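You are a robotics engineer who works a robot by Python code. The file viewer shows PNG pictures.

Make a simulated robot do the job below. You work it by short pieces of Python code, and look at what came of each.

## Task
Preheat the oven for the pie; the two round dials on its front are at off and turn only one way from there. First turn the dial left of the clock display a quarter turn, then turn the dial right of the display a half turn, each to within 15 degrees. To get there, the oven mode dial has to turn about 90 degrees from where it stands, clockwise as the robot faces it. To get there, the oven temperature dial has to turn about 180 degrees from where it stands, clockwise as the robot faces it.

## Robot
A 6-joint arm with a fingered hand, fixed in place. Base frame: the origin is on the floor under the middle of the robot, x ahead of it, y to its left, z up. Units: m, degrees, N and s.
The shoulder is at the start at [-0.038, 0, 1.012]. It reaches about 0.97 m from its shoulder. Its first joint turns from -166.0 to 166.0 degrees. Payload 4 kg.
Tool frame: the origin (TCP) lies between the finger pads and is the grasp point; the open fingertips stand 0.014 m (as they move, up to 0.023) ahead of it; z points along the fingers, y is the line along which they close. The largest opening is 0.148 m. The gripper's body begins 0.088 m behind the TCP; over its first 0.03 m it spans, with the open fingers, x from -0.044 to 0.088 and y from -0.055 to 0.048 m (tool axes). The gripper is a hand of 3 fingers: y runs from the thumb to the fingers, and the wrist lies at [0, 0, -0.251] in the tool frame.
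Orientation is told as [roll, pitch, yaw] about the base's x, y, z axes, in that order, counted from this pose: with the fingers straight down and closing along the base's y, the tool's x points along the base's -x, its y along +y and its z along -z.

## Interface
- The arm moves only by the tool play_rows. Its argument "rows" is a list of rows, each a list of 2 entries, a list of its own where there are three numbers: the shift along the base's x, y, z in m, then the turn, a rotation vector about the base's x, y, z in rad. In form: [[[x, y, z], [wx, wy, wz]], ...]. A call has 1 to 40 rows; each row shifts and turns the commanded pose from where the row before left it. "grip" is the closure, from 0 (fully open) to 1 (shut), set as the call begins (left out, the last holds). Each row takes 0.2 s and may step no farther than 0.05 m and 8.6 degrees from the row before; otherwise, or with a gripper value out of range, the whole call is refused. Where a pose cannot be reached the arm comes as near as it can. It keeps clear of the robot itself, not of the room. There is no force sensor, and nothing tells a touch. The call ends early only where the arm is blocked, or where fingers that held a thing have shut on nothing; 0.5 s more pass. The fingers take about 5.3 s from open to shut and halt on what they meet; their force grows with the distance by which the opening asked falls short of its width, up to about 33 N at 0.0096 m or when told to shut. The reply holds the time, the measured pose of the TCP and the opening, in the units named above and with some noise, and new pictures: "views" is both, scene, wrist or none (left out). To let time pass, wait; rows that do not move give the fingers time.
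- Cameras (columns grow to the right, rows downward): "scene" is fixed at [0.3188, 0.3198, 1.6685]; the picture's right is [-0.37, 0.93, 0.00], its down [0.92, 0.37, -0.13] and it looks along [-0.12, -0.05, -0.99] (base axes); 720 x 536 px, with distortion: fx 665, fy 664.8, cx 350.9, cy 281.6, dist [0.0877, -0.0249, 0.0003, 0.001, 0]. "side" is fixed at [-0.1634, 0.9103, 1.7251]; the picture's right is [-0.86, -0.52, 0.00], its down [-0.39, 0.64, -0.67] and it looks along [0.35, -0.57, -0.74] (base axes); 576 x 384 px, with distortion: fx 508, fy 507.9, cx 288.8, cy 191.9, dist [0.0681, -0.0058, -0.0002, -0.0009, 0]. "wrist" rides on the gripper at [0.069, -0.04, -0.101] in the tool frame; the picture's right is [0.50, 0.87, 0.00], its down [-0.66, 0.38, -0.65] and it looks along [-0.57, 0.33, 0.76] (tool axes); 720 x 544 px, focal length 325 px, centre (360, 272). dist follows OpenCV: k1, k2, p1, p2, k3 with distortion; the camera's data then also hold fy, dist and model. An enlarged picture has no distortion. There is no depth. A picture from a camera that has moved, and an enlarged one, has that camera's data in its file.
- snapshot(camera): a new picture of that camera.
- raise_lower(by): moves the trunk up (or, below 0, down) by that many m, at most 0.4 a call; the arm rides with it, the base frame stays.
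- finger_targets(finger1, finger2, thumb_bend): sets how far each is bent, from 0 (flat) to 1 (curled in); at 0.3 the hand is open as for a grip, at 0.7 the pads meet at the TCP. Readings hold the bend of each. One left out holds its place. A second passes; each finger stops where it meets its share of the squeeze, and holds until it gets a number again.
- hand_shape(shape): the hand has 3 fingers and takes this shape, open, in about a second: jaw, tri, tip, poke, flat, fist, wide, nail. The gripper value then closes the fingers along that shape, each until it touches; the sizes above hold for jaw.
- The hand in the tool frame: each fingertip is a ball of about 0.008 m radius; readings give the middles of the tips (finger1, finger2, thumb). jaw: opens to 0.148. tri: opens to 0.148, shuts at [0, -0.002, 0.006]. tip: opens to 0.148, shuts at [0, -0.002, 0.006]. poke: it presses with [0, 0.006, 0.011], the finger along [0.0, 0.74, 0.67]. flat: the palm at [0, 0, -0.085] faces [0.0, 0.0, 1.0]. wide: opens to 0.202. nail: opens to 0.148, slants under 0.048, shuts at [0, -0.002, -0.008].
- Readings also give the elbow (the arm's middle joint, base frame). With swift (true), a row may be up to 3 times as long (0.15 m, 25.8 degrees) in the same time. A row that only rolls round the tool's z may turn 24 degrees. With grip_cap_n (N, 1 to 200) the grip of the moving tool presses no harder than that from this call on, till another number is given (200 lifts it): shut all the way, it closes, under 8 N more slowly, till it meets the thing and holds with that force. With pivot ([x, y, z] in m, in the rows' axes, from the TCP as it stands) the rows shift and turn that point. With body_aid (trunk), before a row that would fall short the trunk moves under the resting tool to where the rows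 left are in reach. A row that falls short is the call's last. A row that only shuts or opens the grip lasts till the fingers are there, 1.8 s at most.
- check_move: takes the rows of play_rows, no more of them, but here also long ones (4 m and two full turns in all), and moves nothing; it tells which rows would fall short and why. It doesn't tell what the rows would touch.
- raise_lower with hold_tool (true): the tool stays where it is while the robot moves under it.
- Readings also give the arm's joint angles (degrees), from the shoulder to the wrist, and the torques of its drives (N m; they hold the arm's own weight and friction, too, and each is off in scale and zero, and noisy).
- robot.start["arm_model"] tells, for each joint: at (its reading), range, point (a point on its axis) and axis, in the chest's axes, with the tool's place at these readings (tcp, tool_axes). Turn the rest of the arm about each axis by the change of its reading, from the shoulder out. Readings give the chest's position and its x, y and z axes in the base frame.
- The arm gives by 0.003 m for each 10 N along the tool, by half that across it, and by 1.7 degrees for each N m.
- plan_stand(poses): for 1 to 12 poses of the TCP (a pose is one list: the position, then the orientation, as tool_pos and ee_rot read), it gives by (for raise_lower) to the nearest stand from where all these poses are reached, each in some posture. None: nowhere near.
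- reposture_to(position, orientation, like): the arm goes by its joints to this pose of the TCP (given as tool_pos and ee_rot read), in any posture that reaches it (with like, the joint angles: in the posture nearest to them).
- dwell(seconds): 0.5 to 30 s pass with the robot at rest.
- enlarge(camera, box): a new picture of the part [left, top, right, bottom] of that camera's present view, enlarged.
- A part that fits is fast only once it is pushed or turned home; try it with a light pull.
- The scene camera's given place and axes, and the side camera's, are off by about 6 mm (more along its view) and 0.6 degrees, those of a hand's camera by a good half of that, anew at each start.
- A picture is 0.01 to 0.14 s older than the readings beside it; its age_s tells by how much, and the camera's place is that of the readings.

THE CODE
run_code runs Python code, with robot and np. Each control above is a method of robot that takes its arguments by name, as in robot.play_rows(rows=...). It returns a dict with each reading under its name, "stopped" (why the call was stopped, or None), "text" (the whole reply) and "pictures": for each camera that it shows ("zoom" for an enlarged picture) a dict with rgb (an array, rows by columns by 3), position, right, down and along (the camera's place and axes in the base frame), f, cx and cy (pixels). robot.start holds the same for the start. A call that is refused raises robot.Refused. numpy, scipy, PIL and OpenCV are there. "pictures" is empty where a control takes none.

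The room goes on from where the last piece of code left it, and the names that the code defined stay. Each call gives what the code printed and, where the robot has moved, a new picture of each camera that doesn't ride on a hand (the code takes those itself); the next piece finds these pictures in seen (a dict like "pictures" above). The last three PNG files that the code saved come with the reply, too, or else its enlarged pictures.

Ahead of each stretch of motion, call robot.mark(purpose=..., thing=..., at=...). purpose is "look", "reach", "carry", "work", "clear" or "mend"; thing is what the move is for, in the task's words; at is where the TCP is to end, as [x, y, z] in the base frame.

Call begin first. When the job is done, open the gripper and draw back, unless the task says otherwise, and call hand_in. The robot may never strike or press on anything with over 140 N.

Request:
begin()

```text
The code runs in /workdir/runs/start0.
clock: 0.0
tool_pos: [0.2584, 0.3124, 0.9588]
ee_rot: [-0.1, 0.0, -0.1]
grip_width: 0.1478
shape: jaw
bend: [0.3, 0.3, 0.3]
fingertips: [[0.0707, 0.0411, 0.0067], [-0.0718, 0.0409, 0.0058], [-0.0006, -0.0824, 0.0063]]
joint angles: [-50.8, 5.7, 0.0, 110.5, -10.2, 57.2, -34.2]
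joint torques: [-0.95, -12.28, -0.08, -6.55, 0.06, 0.14, 0.01]
elbow: [0.0803, 0.0558, 1.3634]
trunk travel left (down, up): [-0.162, 0.155]
chest position: [-0.0667, 0.0006, 1.0187]
chest axes: [[0.9814, 0.0, -0.1918], [0.0, 1.0, 0.0], [0.1918, 0.0, 0.9814]]
at 0 s; pictures: scene, side
```

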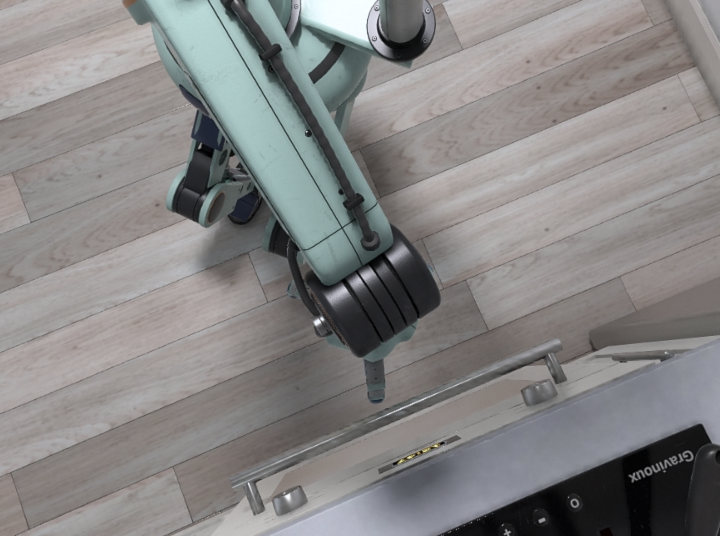

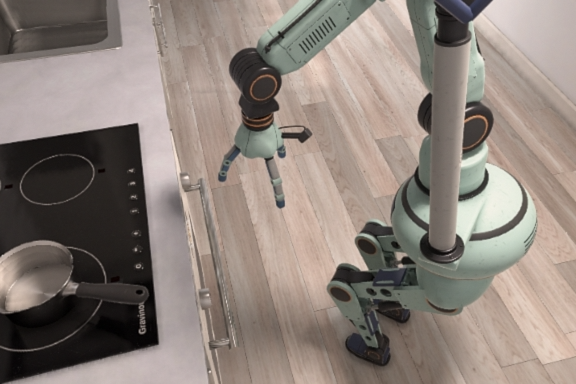

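```python
import json, cv2
from PIL import Image
print({k:v for k,v in robot.start.items() if k not in ('pictures','text')})
for k,p in robot.start['pictures'].items():
    print(k,{a:b for a,b in p.items() if a!='rgb'})
r=robot.snapshot(camera='wrist')
w0=r['pictures']['wrist']
print({a:b for a,b in w0.items() if a!='rgb'})
Image.fromarray(w0['rgb']).save('w0.png')
r=robot.enlarge(camera='scene',box=[200,300,620,536]); z1=r['pictures']['zoom']; Image.fromarray(z1['rgb']).save('z1.png')
print({a:b for a,b in z1.items() if a!='rgb'})
r=robot.enlarge(camera='side',box=[120,150,320,384]); z2=r['pictures']['zoom']; Image.fromarray(z2['rgb']).save('z2.png')
```

```text
{'stopped': None, 'clock': 0.0, 'tool_pos': [0.2584, 0.3124, 0.9588], 'ee_rot': [-0.1, 0.0, -0.1], 'grip_width': 0.1478, 'shape': 'jaw', 'bend': [0.3, 0.3, 0.3], 'fingertips': [[0.0707, 0.0411, 0.0067], [-0.0718, 0.0409, 0.0058], [-0.0006, -0.0824, 0.0063]], 'joint angles': [-50.8, 5.7, 0.0, 110.5, -10.2, 57.2, -34.2], 'joint torques': [-0.95, -12.28, -0.08, -6.55, 0.06, 0.14, 0.01], 'elbow': [0.0803, 0.0558, 1.3634], 'trunk travel left (down, up)': [-0.162, 0.155], 'chest position': [-0.0667, 0.0006, 1.0187], 'chest axes': [[0.9814, 0.0, -0.1918], [0.0, 1.0, 0.0], [0.1918, 0.0, 0.9814]], 'arm_model': {'at': [-50.81, 5.7, 0.0, 110.46, -10.19, 57.21, -34.16], 'range': [[-164.0, 164.0], [-84.0, 118.0], [0.0, 0.0], [2.0, 147.0], [-164.0, 164.0], [-115.0, 115.0], [-172.0, 172.0]], 'point': [[0.03, 0.0, -0.1675], [0.03, 0.0, 0.0], [0.0371, 0.0087, 0.1118], [0.0774, 0.0582, 0.3688], [0.1507, 0.1481, 0.3541], [0.284, 0.3116, 0.2505], [0.2974, 0.3116, 0.1818]], 'axis': [[0.0, 0.0, -1.0], [-0.7751, 0.6319, 0.0], [0.0, 0.0, 0.0], [-0.7751, 0.6319, 0.0], [0.5671, 0.6957, -0.4409], [-0.8121, 0.5614, -0.1588], [0.1919, 0.0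, -0.9814]], 'slides': [False, False, False, False, False, False, False], 'tcp': [0.3321, 0.3116, 0.0045], 'tool_axes': [[-0.9814, 0.0, -0.1919], [0.0, 1.0, 0.0], [0.1919, 0.0, -0.9814]]}}
scene {'position': array([0.3188, 0.3198, 1.6685]), 'right': array([-0.3731,  0.9278,  0.    ]), 'down': array([ 0.9197,  0.3699, -0.1317]), 'along': array([-0.1222, -0.0491, -0.9913]), 'f': 665.0, 'cx': 350.9, 'cy': 281.6, 'fy': 664.8, 'dist': array([ 0.0877, -0.0249,  0.0003,  0.001 ,  0.    ]), 'model': 'radial', 'age_s': 0.037}
wrist {'position': array([0.1914, 0.2726, 1.0591]), 'right': array([-4.998e-01,  8.661e-01, -2.000e-04]), 'down': array([0.6551, 0.3782, 0.6541]), 'along': array([ 0.5666,  0.3268, -0.7565]), 'f': 324.7, 'cx': 360.0, 'cy': 272.0, 'age_s': 0.046}
side {'position': array([-0.1634,  0.9103,  1.7251]), 'right': array([-0.8554, -0.518 ,  0.    ]), 'down': array([-0.3858,  0.6371, -0.6673]), 'along': array([ 0.3456, -0.5708, -0.7448]), 'f': 508.0, 'cx': 288.8, 'cy': 191.9, 'fy': 507.9, 'dist': array([ 0.0681, -0.0058, -0.0002, -0.0009,  0.    ]), 'model': 'radial', 'age_s': 0.04}
{'position': array([0.1914, 0.2726, 1.0591]), 'right': array([-4.998e-01,  8.661e-01, -2.000e-04]), 'down': array([0.6551, 0.3782, 0.6541]), 'along': array([ 0.5666,  0.3268, -0.7565]), 'f': 324.7, 'cx': 360.0, 'cy': 272.0, 'age_s': 0.046}
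{'position': array([0.3188, 0.3198, 1.6685]), 'right': array([-0.3731,  0.9278,  0.    ]), 'down': array([ 0.9197,  0.3699, -0.1317]), 'along': array([-0.1222, -0.0491, -0.9913]), 'f': 1152.2, 'cx': 260.3, 'cy': 57.2, 'age_s': 0.037}
at 0 s; pictures: w0.png, z1.png, z2.png
```

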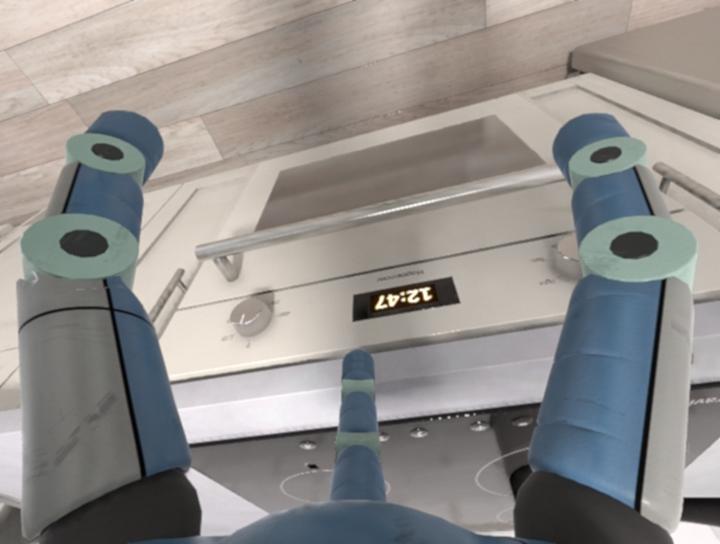

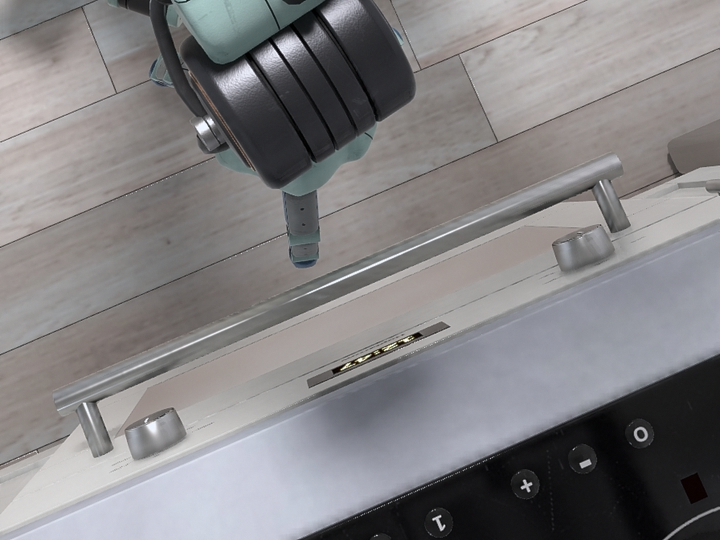

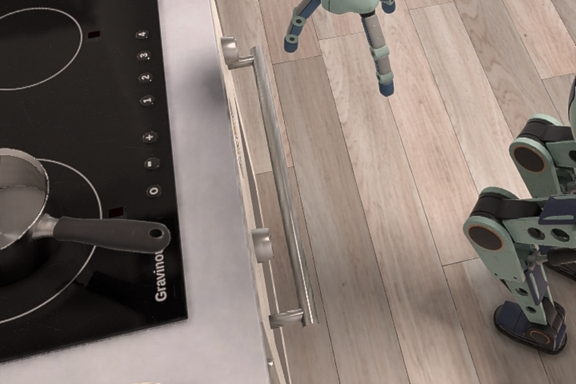

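```python
def zoom(cam,box,name):
    p=robot.enlarge(camera=cam,box=box)['pictures']['zoom']; Image.fromarray(p['rgb']).save(name+'.png'); return p
zR=zoom('scene',[230,455,338,536],'zR')
zL=zoom('scene',[484,330,592,411],'zL')
wR=zoom('wrist',[190,270,310,360],'wR')
for p in (zR,zL,wR): print({a:b for a,b in p.items() if a!='rgb'}, p['rgb'].shape)
```

```text
{'position': array([0.3188, 0.3198, 1.6685]), 'right': array([-0.3731,  0.9278,  0.    ]), 'down': array([ 0.9197,  0.3699, -0.1317]), 'along': array([-0.1222, -0.0491, -0.9913]), 'f': 4469.6, 'cx': 806.3, 'cy': -1152.8, 'age_s': 0.037} (540, 720, 3)
{'position': array([0.3188, 0.3198, 1.6685]), 'right': array([-0.3731,  0.9278,  0.    ]), 'down': array([ 0.9197,  0.3699, -0.1317]), 'along': array([-0.1222, -0.0491, -0.9913]), 'f': 4451.2, 'cx': -879.1, 'cy': -320.3, 'age_s': 0.037} (540, 720, 3)
{'position': array([0.1914, 0.2726, 1.0591]), 'right': array([-4.998e-01,  8.661e-01, -2.000e-04]), 'down': array([0.6551, 0.3782, 0.6541]), 'along': array([ 0.5666,  0.3268, -0.7565]), 'f': 1948.2, 'cx': 1020.0, 'cy': 14.0, 'age_s': 0.046} (544, 720, 3)
at 0 s; pictures: zR.png, zL.png, wR.png
```

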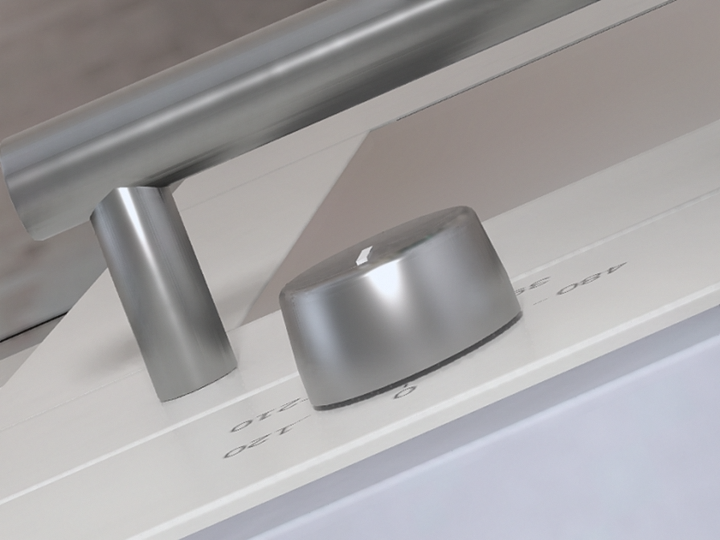

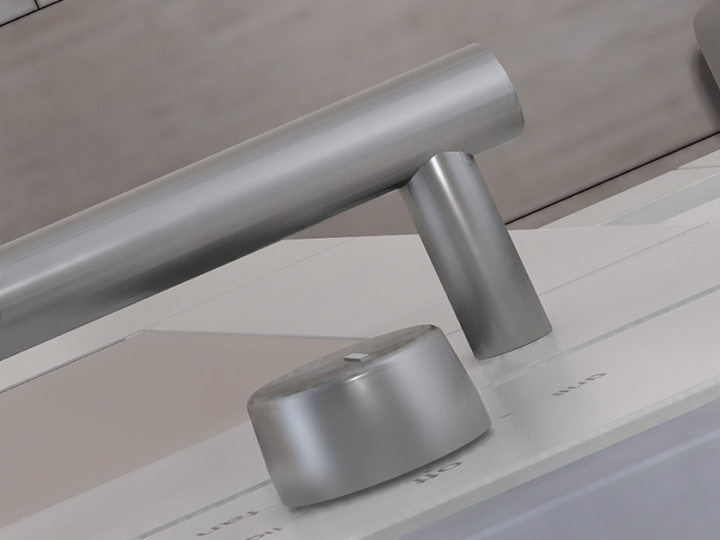

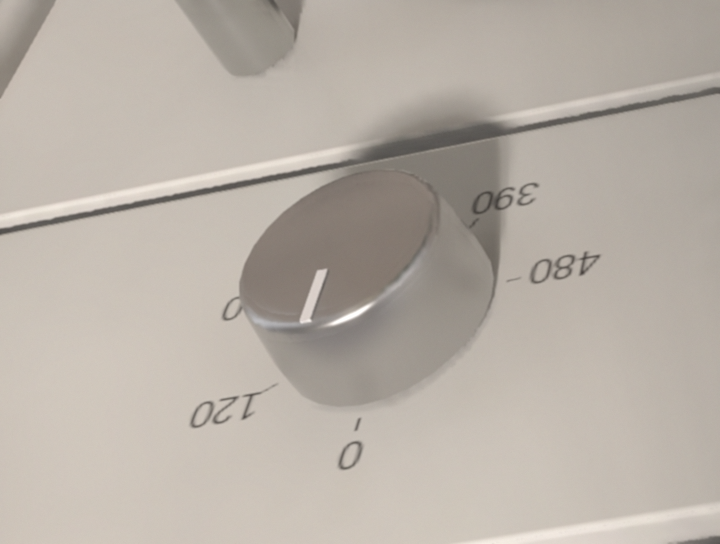

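```python
sR=zoom('side',[146,152,242,216],'sR')
sL=zoom('side',[165,280,273,352],'sL')
wL=zoom('wrist',[500,215,620,305],'wL')
for p in (sR,sL,wL): print({a:b for a,b in p.items() if a!='rgb'}, p['rgb'].shape)
```

```text
{'position': array([-0.1634,  0.9103,  1.7251]), 'right': array([-0.8554, -0.518 ,  0.    ]), 'down': array([-0.3858,  0.6371, -0.6673]), 'along': array([ 0.3456, -0.5708, -0.7448]), 'f': 3051.0, 'cx': 854.3, 'cy': 239.0, 'age_s': 0.04} (384, 576, 3)
{'position': array([-0.1634,  0.9103,  1.7251]), 'right': array([-0.8554, -0.518 ,  0.    ]), 'down': array([-0.3858,  0.6371, -0.6673]), 'along': array([ 0.3456, -0.5708, -0.7448]), 'f': 2725.4, 'cx': 659.7, 'cy': -469.6, 'age_s': 0.04} (384, 576, 3)
{'position': array([0.1914, 0.2726, 1.0591]), 'right': array([-4.998e-01,  8.661e-01, -2.000e-04]), 'down': array([0.6551, 0.3782, 0.6541]), 'along': array([ 0.5666,  0.3268, -0.7565]), 'f': 1948.2, 'cx': -840.0, 'cy': 344.0, 'age_s': 0.046} (544, 720, 3)
at 0 s; pictures: sR.png, sL.png, wL.png
```

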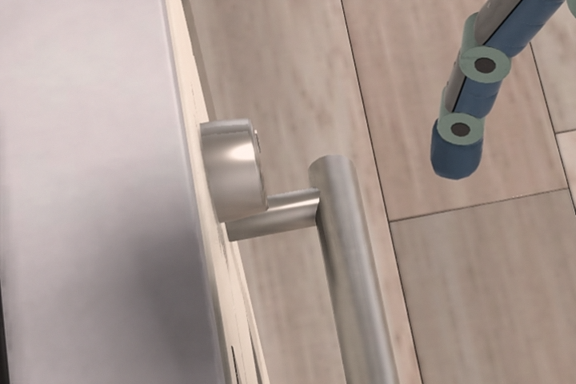

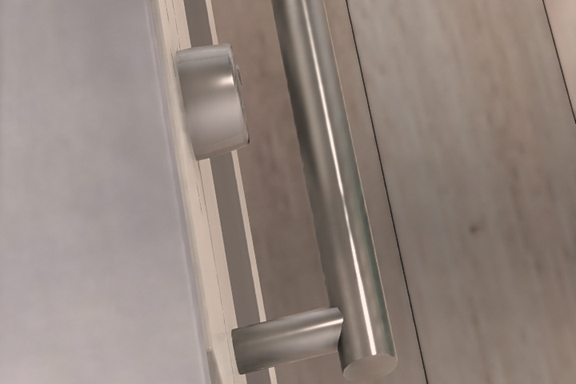

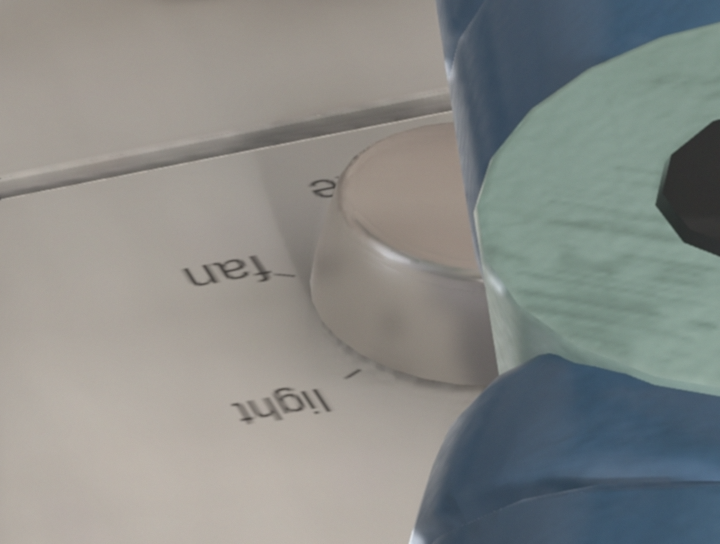

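```python
def ray(p,u,v):
    if 'dist' in p:
        K=np.array([[p['f'],0,p['cx']],[0,p.get('fy',p['f']),p['cy']],[0,0,1]])
        x,y=cv2.undistortPoints(np.array([[[u,v]]],float),K,np.array(p['dist']))[0,0]
    else:
        x=(u-p['cx'])/p['f']; y=(v-p['cy'])/p['f']
    d=p['right']*x+p['down']*y+p['along']; return np.array(p['position']),d/np.linalg.norm(d)
def tri(*obs):
    A=np.zeros((3,3));b=np.zeros(3);rs=[ray(*o) for o in obs]
    for o,d in rs:
        M=np.eye(3)-np.outer(d,d);A+=M;b+=M@o
    X=np.linalg.solve(A,b)
    return X.round(4),[round(float(np.linalg.norm(np.cross(X-o,d))),4) for o,d in rs]
def proj(p,X):
    X=np.atleast_2d(X)-p['position']
    c=np.stack([X@p['right'],X@p['down'],X@p['along']],1)
    if 'dist' in p:
        K=np.array([[p['f'],0,p['cx']],[0,p.get('fy',p['f']),p['cy']],[0,0,1]])
        return cv2.projectPoints(c,np.zeros(3),np.zeros(3),K,np.array(p['dist']))[0][:,0]
    return np.stack([p['cx']+p['f']*c[:,0]/c[:,2],p['cy']+p['f']*c[:,1]/c[:,2]],1)
print('R pointer',tri((zR,365,255),(wR,314,295),(sR,256,137)))
print('R pointer sc+w',tri((zR,365,255),(wR,314,295)))
print('R pointer sc+side',tri((zR,365,255),(sR,256,137)))
print('R face',tri((zR,376,250),(wR,340,250),(sR,258,164)))
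print('R face sc+w',tri((zR,376,250),(wR,340,250)))
print('L pointer',tri((zL,356,357),(sL,238,74)))
print('L face',tri((zL,344,364),(sL,240,95)))
print('L face',tri((zL,344,364),(sL,240,95),(wL,455,198)))
print('R post base',tri((zR,198,383),(wR,262,48),(sR,229,222)))
print('L post base',tri((zL,514,340),(sL,237,352)))
print('L bar end',tri((zL,500,87),(sL,369,367)))
print('R bar end',tri((zR,20,192),(sR,330,168),(w0,199,252)))
```

```text
R pointer (array([0.4881, 0.299 , 0.8262]), [0.0028, 0.0026, 0.0032])
R pointer sc+w (array([0.4854, 0.2981, 0.8277]), [0.002, 0.002])
R pointer sc+side (array([0.4864, 0.3016, 0.8302]), [0.0023, 0.0023])
R face (array([0.489 , 0.3006, 0.8126]), [0.0025, 0.0026, 0.0026])
R face sc+w (array([0.4862, 0.2996, 0.8155]), [0.0018, 0.0018])
L pointer (array([0.2469, 0.5392, 0.8281]), [0.0007, 0.0007])
L face (array([0.2475, 0.5408, 0.8145]), [0.0013, 0.0013])
L face (array([0.2478, 0.5405, 0.813 ]), [0.0016, 0.0013, 0.0006])
R post base (array([0.5447, 0.2738, 0.7186]), [0.0025, 0.0028, 0.0022])
L post base (array([0.2215, 0.5954, 0.7234]), [0.0019, 0.0019])
L bar end (array([0.1731, 0.5745, 0.7255]), [0.0017, 0.0017])
R bar end (array([0.5244, 0.2236, 0.7181]), [0.004, 0.0045, 0.0051])
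at 0 s; pictures: none, as the robot has not moved
```

```python
from scipy.spatial.transform import Rotation as Rot, Slerp
from scipy.optimize import least_squares
am=robot.start['arm_model']
Cp=np.array(robot.start['chest position']); Ca=np.array(robot.start['chest axes']).T
def fk(q,Cp=Cp,Ca=Ca,allp=False):
    R=np.eye(3);t=np.zeros(3);pts=[]
    for i in range(7):
        p=np.array(am['point'][i]);a=np.array(am['axis'][i])
        pts.append(Cp+Ca@(R@p+t))
        if np.linalg.norm(a)<.5: continue
        Ri=Rot.from_rotvec(a/np.linalg.norm(a)*np.radians(q[i]-am['at'][i])).as_matrix()
        t=R@(p-Ri@p)+t;R=R@Ri
    P=Cp+Ca@(R@np.array(am['tcp'])+t);T=Ca@R@np.array(am['tool_axes']).T
    return (P,T,np.array(pts)) if allp else (P,T)
q0=np.array(am['at']);print(fk(q0,allp=True))
idx=[0,1,3,4,5,6]
def ik(P,T,qi,Cp=Cp,Ca=Ca):
    def f(x):
        q=np.zeros(7);q[idx]=x;p,t=fk(q,Cp,Ca)
        return np.r_[(p-P)*5,Rot.from_matrix(t@T.T).as_rotvec()]
    s=least_squares(f,np.array(qi)[idx]);q=np.zeros(7);q[idx]=s.x;return q,s.cost
R0=np.diag([-1.,1,-1])
def Tof(e): return Rot.from_euler('xyz',e,degrees=True).as_matrix()@R0
def eof(T): return Rot.from_matrix(T@R0.T).as_euler('xyz',degrees=True)
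n=np.array([1,1,0])/2**.5; rt=np.array([1,-1,0])/2**.5; up=np.array([0,0,1.])
Tb=Rot.from_rotvec(rt*np.pi/2).as_matrix()@R0
def Troll(a): return Rot.from_rotvec(n*np.radians(a)).as_matrix()@Tb
FL=np.array([0.2477,0.5405,0.8135]);FR=np.array([0.488,0.300,0.8135])
P0=np.array(robot.start['tool_pos'])
np.set_printoptions(precision=4,suppress=True,linewidth=150)
q=q0
for s in np.linspace(0,1,11):
    P=P0+(FL-0.08*n-P0)*s;T=Rot.from_rotvec(rt*np.pi/2*s).as_matrix()@R0
    q,c=ik(P,T,q);print(round(s,1),q.round(1),round(c,8))
q,c=ik(FL,Tb,q);print('L',q.round(1),c,fk(q,allp=True)[2])
for s in np.linspace(0,1,11):
    P=FL+(FR-FL)*s-0.05*n
    q,c=ik(P,Tb,q);print(round(s,1),q.round(1),round(c,8))
q,c=ik(FR,Tb,q);print('R',q.round(1),c,fk(q,allp=True)[2])
```

```text
(array([0.26008604, 0.3122    , 0.95941952]), array([[-9.9995238e-01,  0.0000000e+00,  9.8140000e-05],
       [ 0.0000000e+00,  1.0000000e+00,  0.0000000e+00],
       [-9.8140000e-05,  0.0000000e+00, -9.9995238e-01]]), array([[-6.93845000e-02,  6.00000000e-04,  8.48561500e-01],
       [-3.72580000e-02,  6.00000000e-04,  1.01294600e+00],
       [-8.84682000e-03,  9.30000000e-03,  1.12130474e+00],
       [ 7.99962000e-02,  5.88000000e-02,  1.36579500e+00],
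       [ 1.49113360e-01,  1.48700000e-01,  1.33730948e+00],
       [ 2.60063500e-01,  3.12200000e-01,  1.21006950e+00],
       [ 2.60037600e-01,  3.12200000e-01,  1.14007720e+00]]))
0.0 [-51.    5.6   0.  110.7 -10.2  57.1 -33.9] 0.0
0.1 [-53.6   3.2   0.  117.9 -14.5  44.1 -27.9] 0.0
0.2 [-56.4   1.9   0.  125.  -24.   31.1 -16.6] 0.0
0.3 [-59.4   2.3   0.  131.5 -48.7  19.8  10.1] 0.0
0.4 [ -62.4    4.8    0.   137.3 -100.7   18.2   64.3] 0.0
0.5 [ -65.4   10.     0.   141.8 -133.8   30.1  100. ] 0.0
0.6 [ -68.2   17.8    0.   144.4 -145.5   46.9  114.9] 0.0
0.7 [ -70.5   27.7    0.   144.8 -149.8   64.5  122.8] 0.0
0.8 [ -72.2   38.6    0.   142.5 -150.9   80.9  127.6] 0.0
0.9 [ -73.4   49.1    0.   137.8 -150.8   95.   130.6] 0.0
1.0 [ -73.9   58.9    0.   131.  -150.6  106.4  132. ] 0.0
L [ -68.3   57.6    0.   119.8 -157.3   95.4  126.1] 1.1737666117638038e-26 [[-0.0694  0.0006  0.8486]
 [-0.0373  0.0006  1.0129]
 [ 0.0087  0.0888  1.0652]
 [ 0.1169  0.3134  1.1544]
 [ 0.1116  0.3533  1.0446]
 [ 0.0704  0.3633  0.8135]
 [ 0.1199  0.4128  0.8135]]
0.0 [ -71.5   58.1    0.   127.  -153.6  102.4  129.4] 0.0
0.1 [ -66.3   57.3    0.   129.7 -158.7  104.3  129.7] 0.0
0.2 [ -60.7   56.5    0.   131.9 -164.3  105.9  129.4] 0.0
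0.3 [ -54.8   55.8    0.   133.6 -170.4  107.   128.7] 0.0
0.4 [ -48.6   55.     0.   134.6 -176.8  107.4  127.7] 0.0
0.5 [ -42.3   54.2    0.   135.1 -183.3  107.1  126.6] 0.0
0.6 [ -36.1   53.3    0.   135.  -189.7  106.   125.7] 0.0
0.7 [ -30.1   52.4    0.   134.3 -195.8  104.3  125.3] 0.0
0.8 [ -24.4   51.6    0.   133.  -201.5  102.1  125.4] 0.0
0.9 [ -19.    50.9    0.   131.1 -206.7   99.7  126.2] 0.0
1.0 [ -14.1   50.4    0.   128.7 -211.4   97.1  127.6] 0.0
R [ -17.8   50.6    0.   121.4 -207.4   90.7  130.8] 5.331175490512943e-17 [[-0.0694  0.0006  0.8486]
 [-0.0373  0.0006  1.0129]
 [ 0.0576  0.0272  1.067 ]
 [ 0.2957  0.0967  1.1598]
 [ 0.3251  0.1128  1.0478]
 [ 0.3107  0.1228  0.8135]
 [ 0.3602  0.1723  0.8135]]
at 0 s; pictures: none, as the robot has not moved
```

```python
sc=robot.start['pictures']['scene'];sd=robot.start['pictures']['side']
def loc(X): X=np.array(X);return np.array([X@n,X@rt,X[2]]).round(4)
X,e=tri((sc,701,424),(sd,158,343));print('hob corner',X,e,loc(X))
X,e=tri((z1,640,433),(z2,153,191),(w0,522,421));print('hob O',X,e,loc(X))
print(loc(FL),loc(FR))
def rows_from(poses,P,T):
    rows=[]
    for p,t in poses:
        rows.append([(p-P).tolist(),Rot.from_matrix(t@T.T).as_rotvec().tolist()]);P,T=p,t
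    return rows
PL_pre=FL-0.06*n
qL,c=ik(PL_pre,Troll(-90),[-72,58,0,128,27,-103,-140]);print(qL.round(1),c)
qs,c=ik(P0,R0,q0)
N=24
poses=[]
for i in range(1,N+1):
    u=i/N;s=0.35*u+0.65*(3*u*u-2*u**3)
    q=qs+(qL-qs)*s;p,t=fk(q);t=Rot.from_matrix(t).as_matrix();poses.append((p,t))
    tips=np.array([p+t@np.array(f) for f in robot.start['fingertips']])
    print(i,q.round(0),loc(p),'max n tips',(tips@n).max().round(3),'min z',tips[:,2].min().round(3))
rows1=rows_from(poses,P0,R0)
print(max(np.linalg.norm(r[0]) for r in rows1),max(np.degrees(np.linalg.norm(r[1])) for r in rows1))
extra=[[(0.06*n).tolist(),[0,0,0]],[[0,0,0],(n*np.pi/2).tolist()],[(-0.05*n).tolist(),[0,0,0]],[(FR-FL).tolist(),[0,0,0]],[(0.05*n).tolist(),[0,0,0]],[[0,0,0],(n*np.pi/2).tolist()],[[0,0,0],(n*np.pi/2).tolist()],[(-0.1*n).tolist(),[0,0,0]]]
print(robot.check_move(rows=rows1+extra))
```

```text
hob corner [0.2272 0.6937 0.9106] [0.0015, 0.0015] [ 0.6512 -0.3299  0.9106]
hob O [0.3728 0.5883 0.9073] [0.0162, 0.0089, 0.0234] [ 0.6796 -0.1524  0.9073]
[ 0.5573 -0.207   0.8135] [0.5572 0.1329 0.8135]
[ -72.3   58.3    0.   128.4   27.3 -103.7 -139.8] 2.5929409564794438e-17
1 [-51.   7.   0. 111. -10.  54. -36.] [ 0.4122 -0.0469  0.9507] max n tips 0.493 min z 0.942
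2 [-52.   8.   0. 111.  -9.  50. -38.] [ 0.4233 -0.0586  0.9401] max n tips 0.505 min z 0.928
3 [-53.   9.   0. 112.  -8.  46. -42.] [ 0.4365 -0.0729  0.9277] max n tips 0.519 min z 0.912
4 [-53.  11.   0. 113.  -6.  40. -45.] [ 0.4511 -0.0894  0.914 ] max n tips 0.533 min z 0.894
5 [-54.  13.   0. 113.  -5.  34. -49.] [ 0.4664 -0.1074  0.8996] max n tips 0.548 min z 0.875
6 [-55.  16.   0. 114.  -3.  27. -54.] [ 0.482  -0.1263  0.885 ] max n tips 0.563 min z 0.857
7 [-56.  18.   0. 115.  -1.  19. -59.] [ 0.4973 -0.1452  0.8706] max n tips 0.576 min z 0.839
8 [-57.  21.   0. 116.   0.  11. -64.] [ 0.5118 -0.1633  0.8569] max n tips 0.587 min z 0.824
9 [-58.  23.   0. 117.   2.   3. -70.] [ 0.5251 -0.1799  0.844 ] max n tips 0.596 min z 0.81
10 [-59.  26.   0. 118.   4.  -6. -75.] [ 0.5366 -0.1944  0.8322] max n tips 0.602 min z 0.799
11 [-60.  29.   0. 119.   6. -14. -81.] [ 0.5462 -0.2062  0.8218] max n tips 0.605 min z 0.788
12 [-62.  32.   0. 120.   9. -23. -87.] [ 0.5535 -0.2151  0.8127] max n tips 0.606 min z 0.771
13 [-63.  35.   0. 121.  11. -32. -93.] [ 0.5583 -0.2211  0.8052] max n tips 0.604 min z 0.756
14 [-64.  38.   0. 121.  13. -41. -98.] [ 0.5605 -0.2243  0.7994] max n tips 0.599 min z 0.742
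15 [ -65.   41.    0.  122.   15.  -50. -104.] [ 0.5601 -0.2253  0.7954] max n tips 0.592 min z 0.731
16 [ -66.   43.    0.  123.   17.  -58. -110.] [ 0.5573 -0.2244  0.7932] max n tips 0.583 min z 0.723
17 [ -67.   46.    0.  124.   18.  -66. -115.] [ 0.5523 -0.2223  0.7927] max n tips 0.576 min z 0.718
18 [ -68.   48.    0.  125.   20.  -73. -120.] [ 0.5455 -0.2195  0.7937] max n tips 0.567 min z 0.715
19 [ -69.   51.    0.  126.   22.  -80. -124.] [ 0.5374 -0.2165  0.7961] max n tips 0.557 min z 0.715
20 [ -70.   53.    0.  126.   23.  -87. -129.] [ 0.5285 -0.2136  0.7993] max n tips 0.545 min z 0.718
21 [ -71.   55.    0.  127.   25.  -92. -132.] [ 0.5195 -0.2112  0.8031] max n tips 0.533 min z 0.721
22 [ -71.   56.    0.  128.   26.  -97. -135.] [ 0.5109 -0.2093  0.807 ] max n tips 0.522 min z 0.726
23 [ -72.   57.    0.  128.   27. -101. -138.] [ 0.5033 -0.2079  0.8106] max n tips 0.512 min z 0.731
24 [ -72.   58.    0.  128.   27. -104. -140.] [ 0.4973 -0.207   0.8135] max n tips 0.504 min z 0.734
0.028502041859863877 7.36028356447203
{'stopped': None, 'text': 'every row is in reach\nfingertips at the last pose, as now bent (base frame): [[0.478, 0.177, 0.835], [0.407, 0.248, 0.734], [0.381, 0.274, 0.872]]', 'every row is in reach': '', 'fingertips at the last pose, as now bent (base frame)': [[0.478, 0.177, 0.835], [0.407, 0.248, 0.734], [0.381, 0.274, 0.872]], 'pictures': {}}
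at 0 s; pictures: scene, side
```

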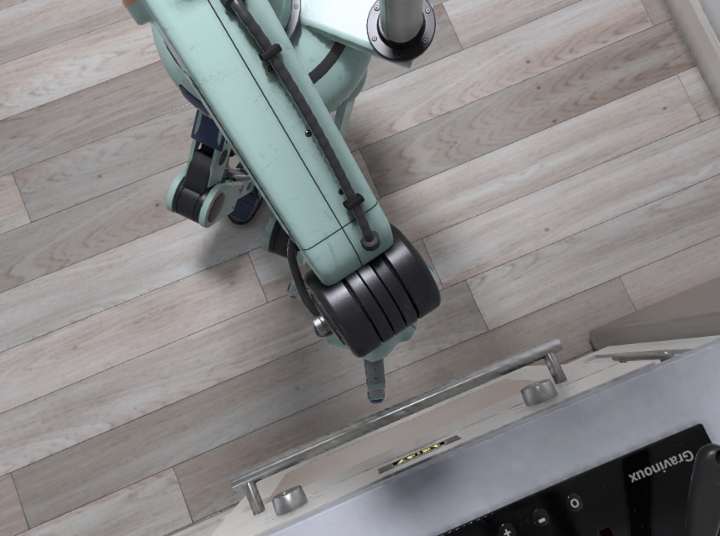

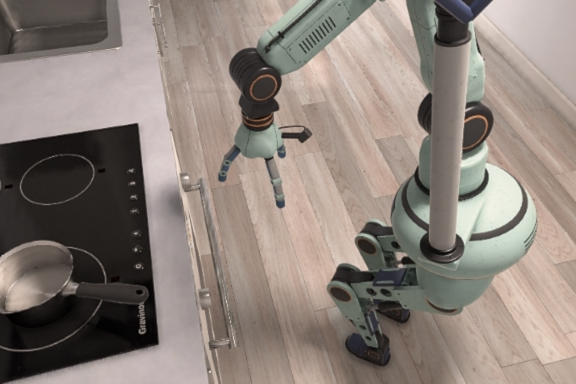

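```python
def ikpos(P,q):
    q=np.array(q,float)
    def f(x):
        qq=q.copy();qq[[0,1,3]]=x;return fk(qq)[0]-P
    q[[0,1,3]]=least_squares(f,q[[0,1,3]],xtol=1e-12,ftol=1e-12,gtol=1e-14).x;return q
N=23;poses=[]
for i in range(1,N+1):
    u=i/N;s=0.35*u+0.65*(3*u*u-2*u**3)
    q=ikpos(P0+(PL_pre-P0)*s,qs+(qL-qs)*s);p,t,pts=fk(q,allp=True);t=Rot.from_matrix(t).as_matrix();poses.append((p,t))
    tips=np.array([p+t@np.array(f) for f in robot.start['fingertips']])
    print(i,q.round(0),loc(p),'max n tips',(tips@n).max().round(3),'min z',tips[:,2].min().round(3),'wrist',pts[5],'cam',loc(p+t@np.array([0.069,-0.04,-0.101])))
rows1=rows_from(poses,P0,R0)
print(max(np.linalg.norm(r[0]) for r in rows1),max(np.degrees(np.linalg.norm(r[1])) for r in rows1))
print(robot.check_move(rows=rows1+extra)['text'])
```

```text
1 [-51.   5.   0. 112. -10.  54. -36.] [ 0.4054 -0.0414  0.9561] max n tips 0.486 min z 0.947 wrist [0.2543 0.3064 1.2065] cam [ 0.3242 -0.058   1.0546]
2 [-51.   4.   0. 114.  -9.  50. -39.] [ 0.4078 -0.0457  0.9524] max n tips 0.489 min z 0.939 wrist [0.2488 0.2986 1.2019] cam [ 0.3215 -0.0572  1.0471]
3 [-50.   3.   0. 117.  -7.  45. -42.] [ 0.4107 -0.051   0.9478] max n tips 0.492 min z 0.93 wrist [0.2418 0.2897 1.1954] cam [ 0.3185 -0.0566  1.0374]
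4 [-50.   2.   0. 120.  -6.  39. -46.] [ 0.4142 -0.0573  0.9424] max n tips 0.496 min z 0.92 wrist [0.2334 0.2803 1.1866] cam [ 0.3159 -0.0565  1.0254]
5 [-50.   1.   0. 123.  -4.  32. -50.] [ 0.4181 -0.0643  0.9363] max n tips 0.499 min z 0.91 wrist [0.2238 0.271  1.1755] cam [ 0.3139 -0.057   1.0114]
6 [-50.   1.   0. 127.  -3.  25. -55.] [ 0.4224 -0.0721  0.9296] max n tips 0.502 min z 0.899 wrist [0.2131 0.2626 1.1621] cam [ 0.3129 -0.0582  0.9957]
7 [-51.   1.   0. 130.  -1.  17. -60.] [ 0.4271 -0.0805  0.9224] max n tips 0.504 min z 0.89 wrist [0.2014 0.2555 1.1465] cam [ 0.3131 -0.0602  0.9787]
8 [-51.   1.   0. 133.   1.   8. -66.] [ 0.432  -0.0893  0.9148] max n tips 0.506 min z 0.881 wrist [0.1889 0.2504 1.1292] cam [ 0.3148 -0.063   0.9608]
9 [-52.   3.   0. 136.   3.  -0. -72.] [ 0.4371 -0.0986  0.9068] max n tips 0.507 min z 0.873 wrist [0.1757 0.2473 1.1105] cam [ 0.3178 -0.0665  0.9427]
10 [-54.   5.   0. 139.   5.  -9. -78.] [ 0.4424 -0.1081  0.8987] max n tips 0.507 min z 0.867 wrist [0.1621 0.2464 1.0908] cam [ 0.3222 -0.0705  0.9249]
11 [-55.   8.   0. 141.   7. -19. -84.] [ 0.4478 -0.1178  0.8903] max n tips 0.506 min z 0.852 wrist [0.1482 0.2476 1.0703] cam [ 0.3277 -0.0748  0.9077]
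12 [-57.  11.   0. 142.  10. -28. -90.] [ 0.4532 -0.1275  0.882 ] max n tips 0.505 min z 0.836 wrist [0.1342 0.2507 1.0493] cam [ 0.3342 -0.0793  0.8916]
13 [-59.  15.   0. 143.  12. -37. -96.] [ 0.4585 -0.1371  0.8736] max n tips 0.504 min z 0.82 wrist [0.1201 0.2552 1.0279] cam [ 0.3414 -0.0839  0.8768]
14 [ -61.   19.    0.  144.   14.  -46. -102.] [ 0.4638 -0.1466  0.8655] max n tips 0.502 min z 0.805 wrist [0.1063 0.2609 1.0059] cam [ 0.349  -0.0885  0.8634]
15 [ -63.   24.    0.  144.   16.  -55. -108.] [ 0.4689 -0.1559  0.8575] max n tips 0.501 min z 0.79 wrist [0.0929 0.2673 0.9834] cam [ 0.3568 -0.0931  0.8515]
16 [ -65.   29.    0.  143.   18.  -63. -113.] [ 0.4739 -0.1647  0.8499] max n tips 0.5 min z 0.777 wrist [0.0802 0.2742 0.9604] cam [ 0.3643 -0.0979  0.8409]
17 [ -67.   34.    0.  142.   20.  -71. -119.] [ 0.4785 -0.1731  0.8427] max n tips 0.502 min z 0.766 wrist [0.0684 0.2813 0.9368] cam [ 0.3713 -0.1027  0.8316]
18 [ -69.   39.    0.  140.   21.  -79. -123.] [ 0.4828 -0.1809  0.836 ] max n tips 0.505 min z 0.756 wrist [0.058  0.2885 0.913 ] cam [ 0.3777 -0.1077  0.8232]
19 [ -70.   44.    0.  138.   23.  -86. -128.] [ 0.4867 -0.188   0.8299] max n tips 0.507 min z 0.749 wrist [0.0489 0.2957 0.8895] cam [ 0.3833 -0.1128  0.8157]
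20 [ -71.   49.    0.  135.   24.  -92. -132.] [ 0.4902 -0.1942  0.8245] max n tips 0.507 min z 0.743 wrist [0.0414 0.3027 0.8668] cam [ 0.3879 -0.1178  0.8088]
21 [ -71.   53.    0.  133.   26.  -97. -135.] [ 0.4932 -0.1996  0.8199] max n tips 0.506 min z 0.739 wrist [0.0354 0.3095 0.8458] cam [ 0.3916 -0.1225  0.8026]
22 [ -72.   56.    0.  130.   27. -101. -138.] [ 0.4956 -0.2039  0.8162] max n tips 0.505 min z 0.736 wrist [0.031  0.3157 0.8276] cam [ 0.3944 -0.1267  0.7973]
23 [ -72.   58.    0.  128.   27. -104. -140.] [ 0.4973 -0.207   0.8135] max n tips 0.504 min z 0.734 wrist [0.0281 0.3208 0.8135] cam [ 0.3963 -0.13    0.793 ]
0.013916409844087171 7.620677109864998
would fall short: row 14 (row 14: the arm would meet the robot's body; short by 0.008 m and 5.0 degrees; another posture of the arm reaches the last pose; with body_aid the robot looks for a place from which the rows are in reach)
fingertips at the last pose, as now bent (base frame): [[0.478, 0.177, 0.835], [0.407, 0.248, 0.735], [0.381, 0.274, 0.872]]
at 0 s; pictures: scene, side
```

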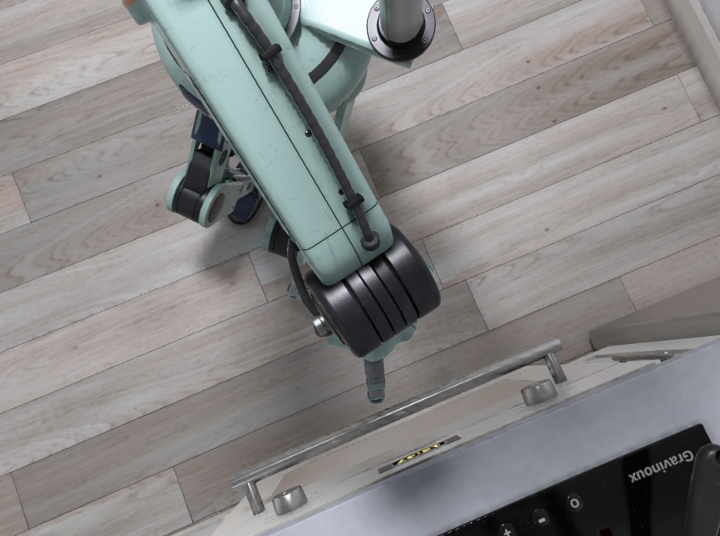

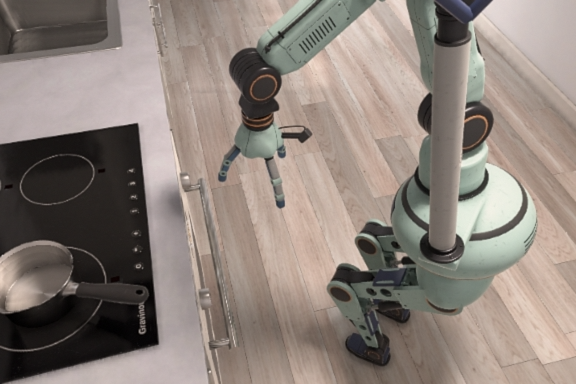

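```python
def plan1(lead,N=23,show=False):
    poses=[];info=[]
    for i in range(1,N+1):
        u=i/N;s=0.35*u+0.65*(3*u*u-2*u**3)
        sp=s+lead*s*(1-s)
        q=ikpos(P0+(PL_pre-P0)*sp,qs+(qL-qs)*s);p,t,pts=fk(q,allp=True);t=Rot.from_matrix(t).as_matrix();poses.append((p,t))
        k=max(0.04,0.082-0.074*(0.2*i-0.3)/5.3)/0.082
        tips=np.array([p+t@(np.array(f)*[k,k,2.3]) for f in robot.start['fingertips']])
        info.append((q[3],(tips@n).max()))
        if show: print(i,q.round(0),loc(p),'max n tips',(tips@n).max().round(3),'min z',tips[:,2].min().round(3))
    return rows_from(poses,P0,R0),np.max(info,0)
for lead in (0.3,0.5,0.7,0.9):
    rows1,inf=plan1(lead)
    print(lead,inf,max(np.linalg.norm(r[0]) for r in rows1),max(np.degrees(np.linalg.norm(r[1])) for r in rows1))
    print(robot.check_move(rows=rows1+extra)['text'].split('\n')[0])
rows1,_=plan1(0.7,show=True)
```

```text
0.3 [141.9417   0.5128] 0.014565184318124544 7.657304371968047
every row is in reach
0.5 [140.6822   0.5131] 0.015507377493105505 7.68089755136672
every row is in reach
0.7 [139.4312   0.5144] 0.016639559000202805 7.703643011335911
every row is in reach
0.9 [138.1831   0.5164] 0.0178942959745498 7.725403948594568
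every row is in reach
1 [-51.   5.   0. 112. -10.  54. -36.] [ 0.4066 -0.0435  0.9542] max n tips 0.489 min z 0.937
2 [-51.   5.   0. 114.  -9.  50. -39.] [ 0.4106 -0.0507  0.9481] max n tips 0.491 min z 0.927
3 [-51.   5.   0. 116.  -7.  45. -42.] [ 0.4153 -0.0593  0.9406] max n tips 0.494 min z 0.916
4 [-51.   4.   0. 119.  -6.  39. -46.] [ 0.4208 -0.0691  0.9322] max n tips 0.497 min z 0.904
5 [-52.   5.   0. 121.  -4.  32. -50.] [ 0.4267 -0.0798  0.923 ] max n tips 0.501 min z 0.892
6 [-52.   5.   0. 124.  -3.  25. -55.] [ 0.433  -0.0911  0.9133] max n tips 0.503 min z 0.88
7 [-53.   6.   0. 127.  -1.  17. -60.] [ 0.4394 -0.1027  0.9033] max n tips 0.506 min z 0.869
8 [-54.   7.   0. 130.   1.   8. -66.] [ 0.4459 -0.1143  0.8933] max n tips 0.508 min z 0.859
9 [-55.   9.   0. 132.   3.  -0. -72.] [ 0.4522 -0.1257  0.8835] max n tips 0.509 min z 0.851
10 [-56.  11.   0. 135.   5.  -9. -78.] [ 0.4583 -0.1368  0.874 ] max n tips 0.51 min z 0.844
11 [-58.  14.   0. 136.   7. -19. -84.] [ 0.4641 -0.1472  0.865 ] max n tips 0.51 min z 0.832
12 [-59.  17.   0. 138.  10. -28. -90.] [ 0.4695 -0.1569  0.8566] max n tips 0.51 min z 0.82
13 [-61.  21.   0. 139.  12. -37. -96.] [ 0.4745 -0.1658  0.849 ] max n tips 0.509 min z 0.81
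14 [ -63.   25.    0.  139.   14.  -46. -102.] [ 0.4789 -0.1738  0.8421] max n tips 0.509 min z 0.801
15 [ -65.   29.    0.  139.   16.  -55. -108.] [ 0.4828 -0.1808  0.836 ] max n tips 0.508 min z 0.794
16 [ -67.   34.    0.  139.   18.  -63. -113.] [ 0.4862 -0.1869  0.8308] max n tips 0.509 min z 0.789
17 [ -68.   38.    0.  138.   20.  -71. -119.] [ 0.489  -0.1921  0.8264] max n tips 0.512 min z 0.784
18 [ -69.   42.    0.  137.   21.  -79. -123.] [ 0.4914 -0.1964  0.8227] max n tips 0.514 min z 0.78
19 [ -70.   46.    0.  135.   23.  -86. -128.] [ 0.4933 -0.1998  0.8197] max n tips 0.514 min z 0.777
20 [ -71.   50.    0.  134.   24.  -92. -132.] [ 0.4948 -0.2025  0.8174] max n tips 0.514 min z 0.776
21 [ -72.   53.    0.  132.   26.  -97. -135.] [ 0.496  -0.2046  0.8156] max n tips 0.514 min z 0.775
22 [ -72.   56.    0.  130.   27. -101. -138.] [ 0.4968 -0.206   0.8144] max n tips 0.513 min z 0.775
23 [ -72.   58.    0.  128.   27. -104. -140.] [ 0.4973 -0.207   0.8135] max n tips 0.513 min z 0.775
at 0 s; pictures: scene, side
```

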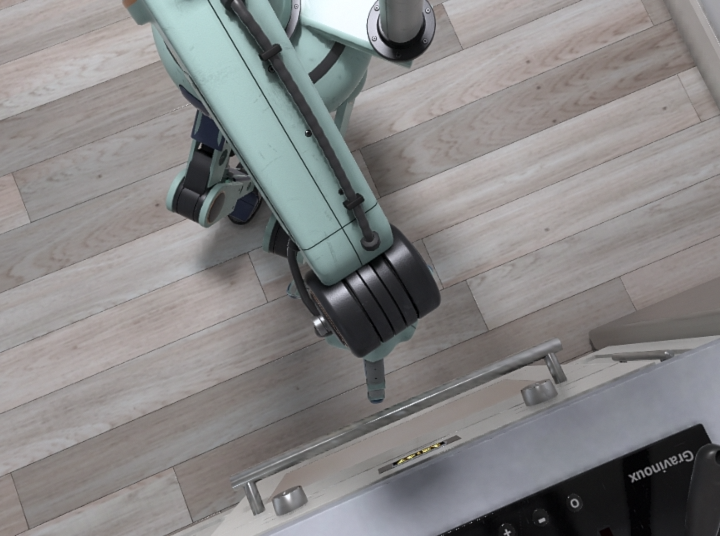

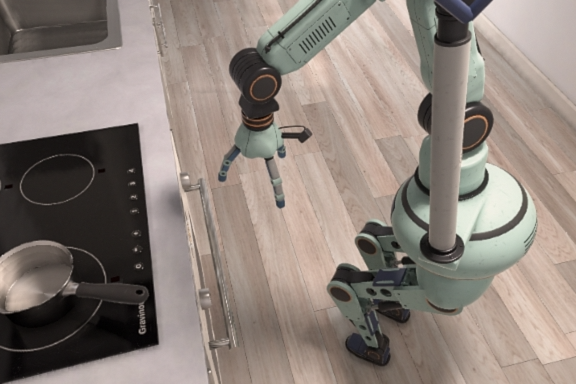

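```python
robot.mark(purpose='reach',thing='oven mode dial (left of the clock display)',at=FL.tolist())
r=robot.play_rows(rows=rows1,grip=0.56,views='wrist')
print(r['text'])
rd1=r
w1=r['pictures']['wrist'];Image.fromarray(w1['rgb']).save('w1.png')
print(PL_pre,eof(Troll(-90)),proj(w1,FL))
```

```text
clock: 5.0
tool_pos: [0.2062, 0.4968, 0.8146]
ee_rot: [-90.2, -44.9, 135.2]
grip_width: 0.0647
shape: jaw
bend: [0.53, 0.53, 0.53]
fingertips: [[0.0353, 0.0204, 0.0062], [-0.0352, 0.0201, 0.006], [-0.0001, -0.0399, 0.0058]]
joint angles: [-71.8, 58.2, 0.0, 128.5, 26.6, -103.8, -140.0]
joint torques: [-2.59, -17.85, -0.1, -0.97, -0.12, -1.12, 0.03]
elbow: [0.0989, 0.3202, 1.1552]
joints allow a turn about the tool's z of: [310.0, -30.0]
trunk travel left (down, up): [-0.162, 0.155]
chest position: [-0.0666, 0.0005, 1.0187]
chest axes: [[0.9814, 0.0, -0.1919], [0.0, 1.0, 0.0001], [0.1919, -0.0001, 0.9814]]
[0.2053 0.4981 0.8135] [-90. -45. 135.] [[361.0637 191.0565]]
at 5 s; pictures: scene, side, w1.png
```

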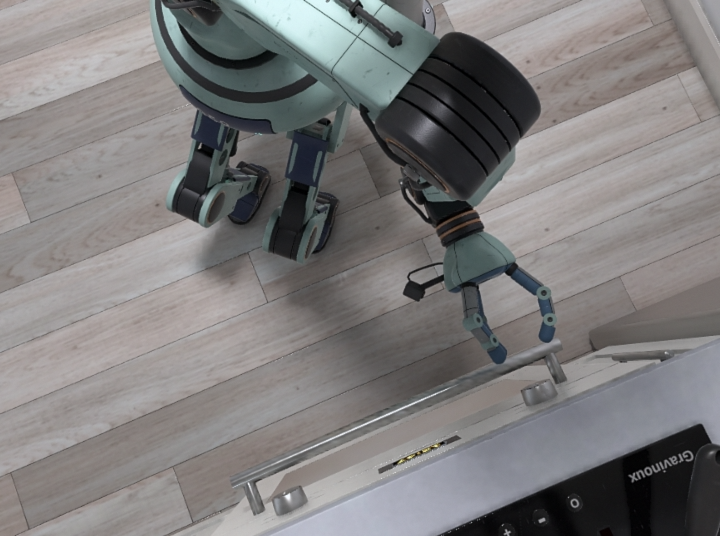

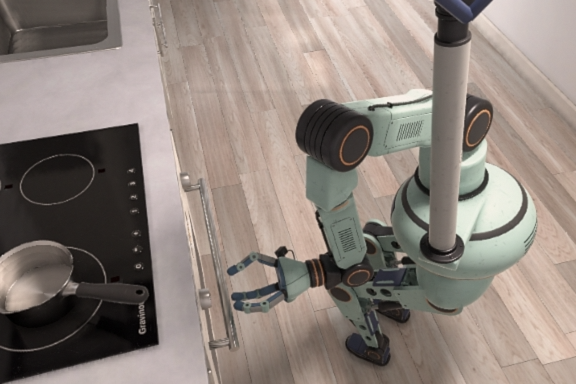

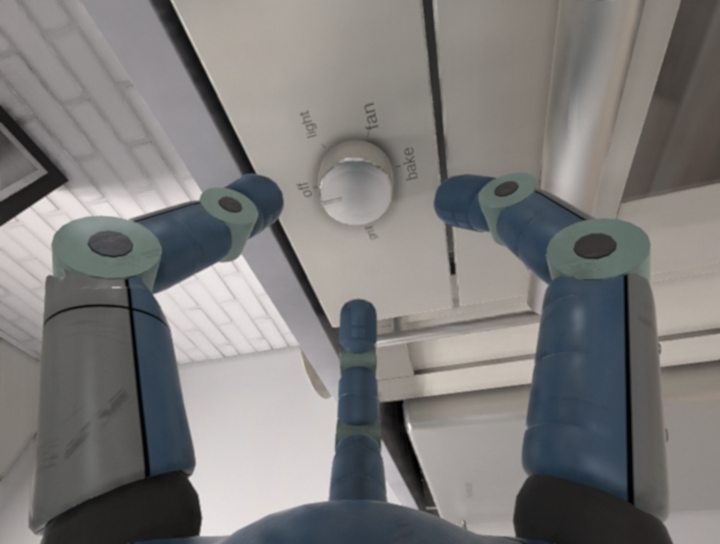

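```python
def pose(r): return np.array(r['tool_pos']),Tof(r['ee_rot'])
def tipsW(r):
    P,T=pose(r);return np.array([P+T@np.array(f) for f in r['fingertips']])
def circ(C,rad,N=72):
    a=np.linspace(0,2*np.pi,N);return C+rad*(np.outer(np.sin(a),rt)+np.outer(np.cos(a),up))
def overlay(p,name,F=None,r=None,rf=0.019,rb=0.021,h=0.022):
    im=p['rgb'].copy()
    if F is not None:
        for C,rad in ((F,rf),(F+h*n,rb)):
            cv2.polylines(im,[np.round(proj(p,circ(C,rad))*16).astype(np.int32)],True,(255,0,0),1,cv2.LINE_AA,4)
    if r is not None:
        for t in tipsW(r):
            d=t-p['position'];L=np.linalg.norm(d);d/=L;a=np.cross(d,[0.3,0.5,0.8]);a/=np.linalg.norm(a);b=np.cross(d,a)
            an=np.linspace(0,2*np.pi,40);pts=t+0.008*(np.outer(np.sin(an),a)+np.outer(np.cos(an),b))
            cv2.polylines(im,[np.round(proj(p,pts)*16).astype(np.int32)],True,(0,255,0),1,cv2.LINE_AA,4)
    Image.fromarray(im).save(name+'.png')
def zm(cam,box): return robot.enlarge(camera=cam,box=box)['pictures']['zoom']
a1=zm('wrist',[210,100,530,340]);b1=zm('scene',[462,312,592,410]);c1=zm('side',[180,255,285,325])
overlay(a1,'a1',FL,rd1);overlay(b1,'b1',FL,rd1);overlay(c1,'c1',FL,rd1)
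```

```text
at 5 s; pictures: a1.png, b1.png, c1.png
```

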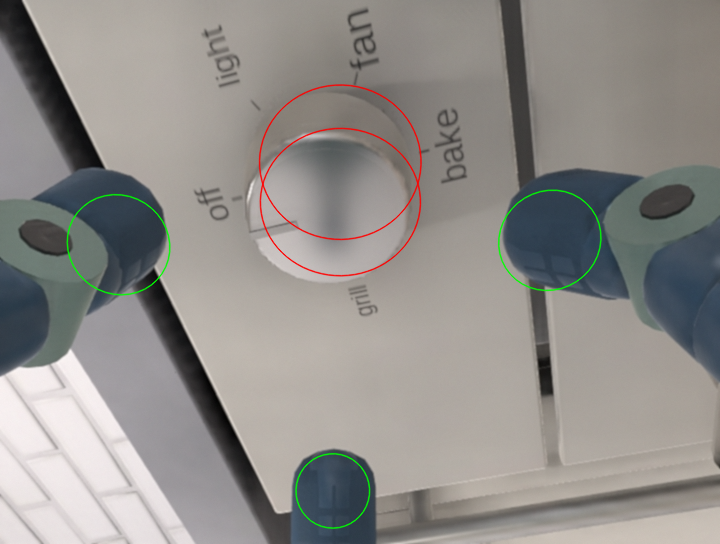

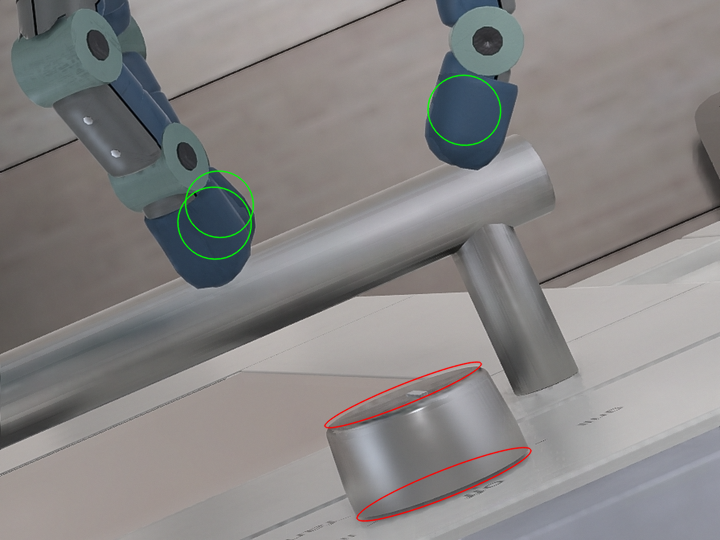

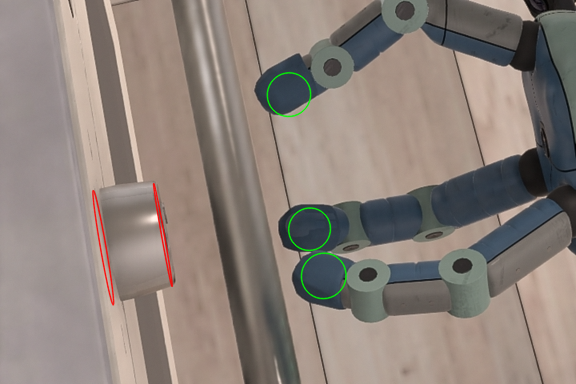

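```python
def onplane(p,u,v,d):
    o,dd=ray(p,u,v);return o+dd*(d-o@n)/(dd@n)
a2=zm('wrist',[276,120,436,241])
c=proj(a1,FL)[0]
for d in (0.555,0.5573,0.56):
    X=onplane(a1,c[0]-12,c[1]+6,d);print(loc(X))
FL2=onplane(a1,c[0]-12,c[1]+6,0.5573)
overlay(a2,'a2',FL2,rb=0.0203,h=0.0205)
Image.fromarray(a2['rgb']).save('a2raw.png')
overlay(zL,'zLo',FL2,rb=0.0203,h=0.0205)
print(loc(rd1['tool_pos']),loc(a1['position']),loc(a2['position']))
```

```text
[ 0.555  -0.2067  0.8163]
[ 0.5573 -0.2078  0.8167]
[ 0.56   -0.2091  0.8171]
[ 0.4971 -0.2055  0.8146] [ 0.3977 -0.1282  0.7929] [ 0.3977 -0.1282  0.7929]
at 5 s; pictures: a2.png, a2raw.png, zLo.png
```

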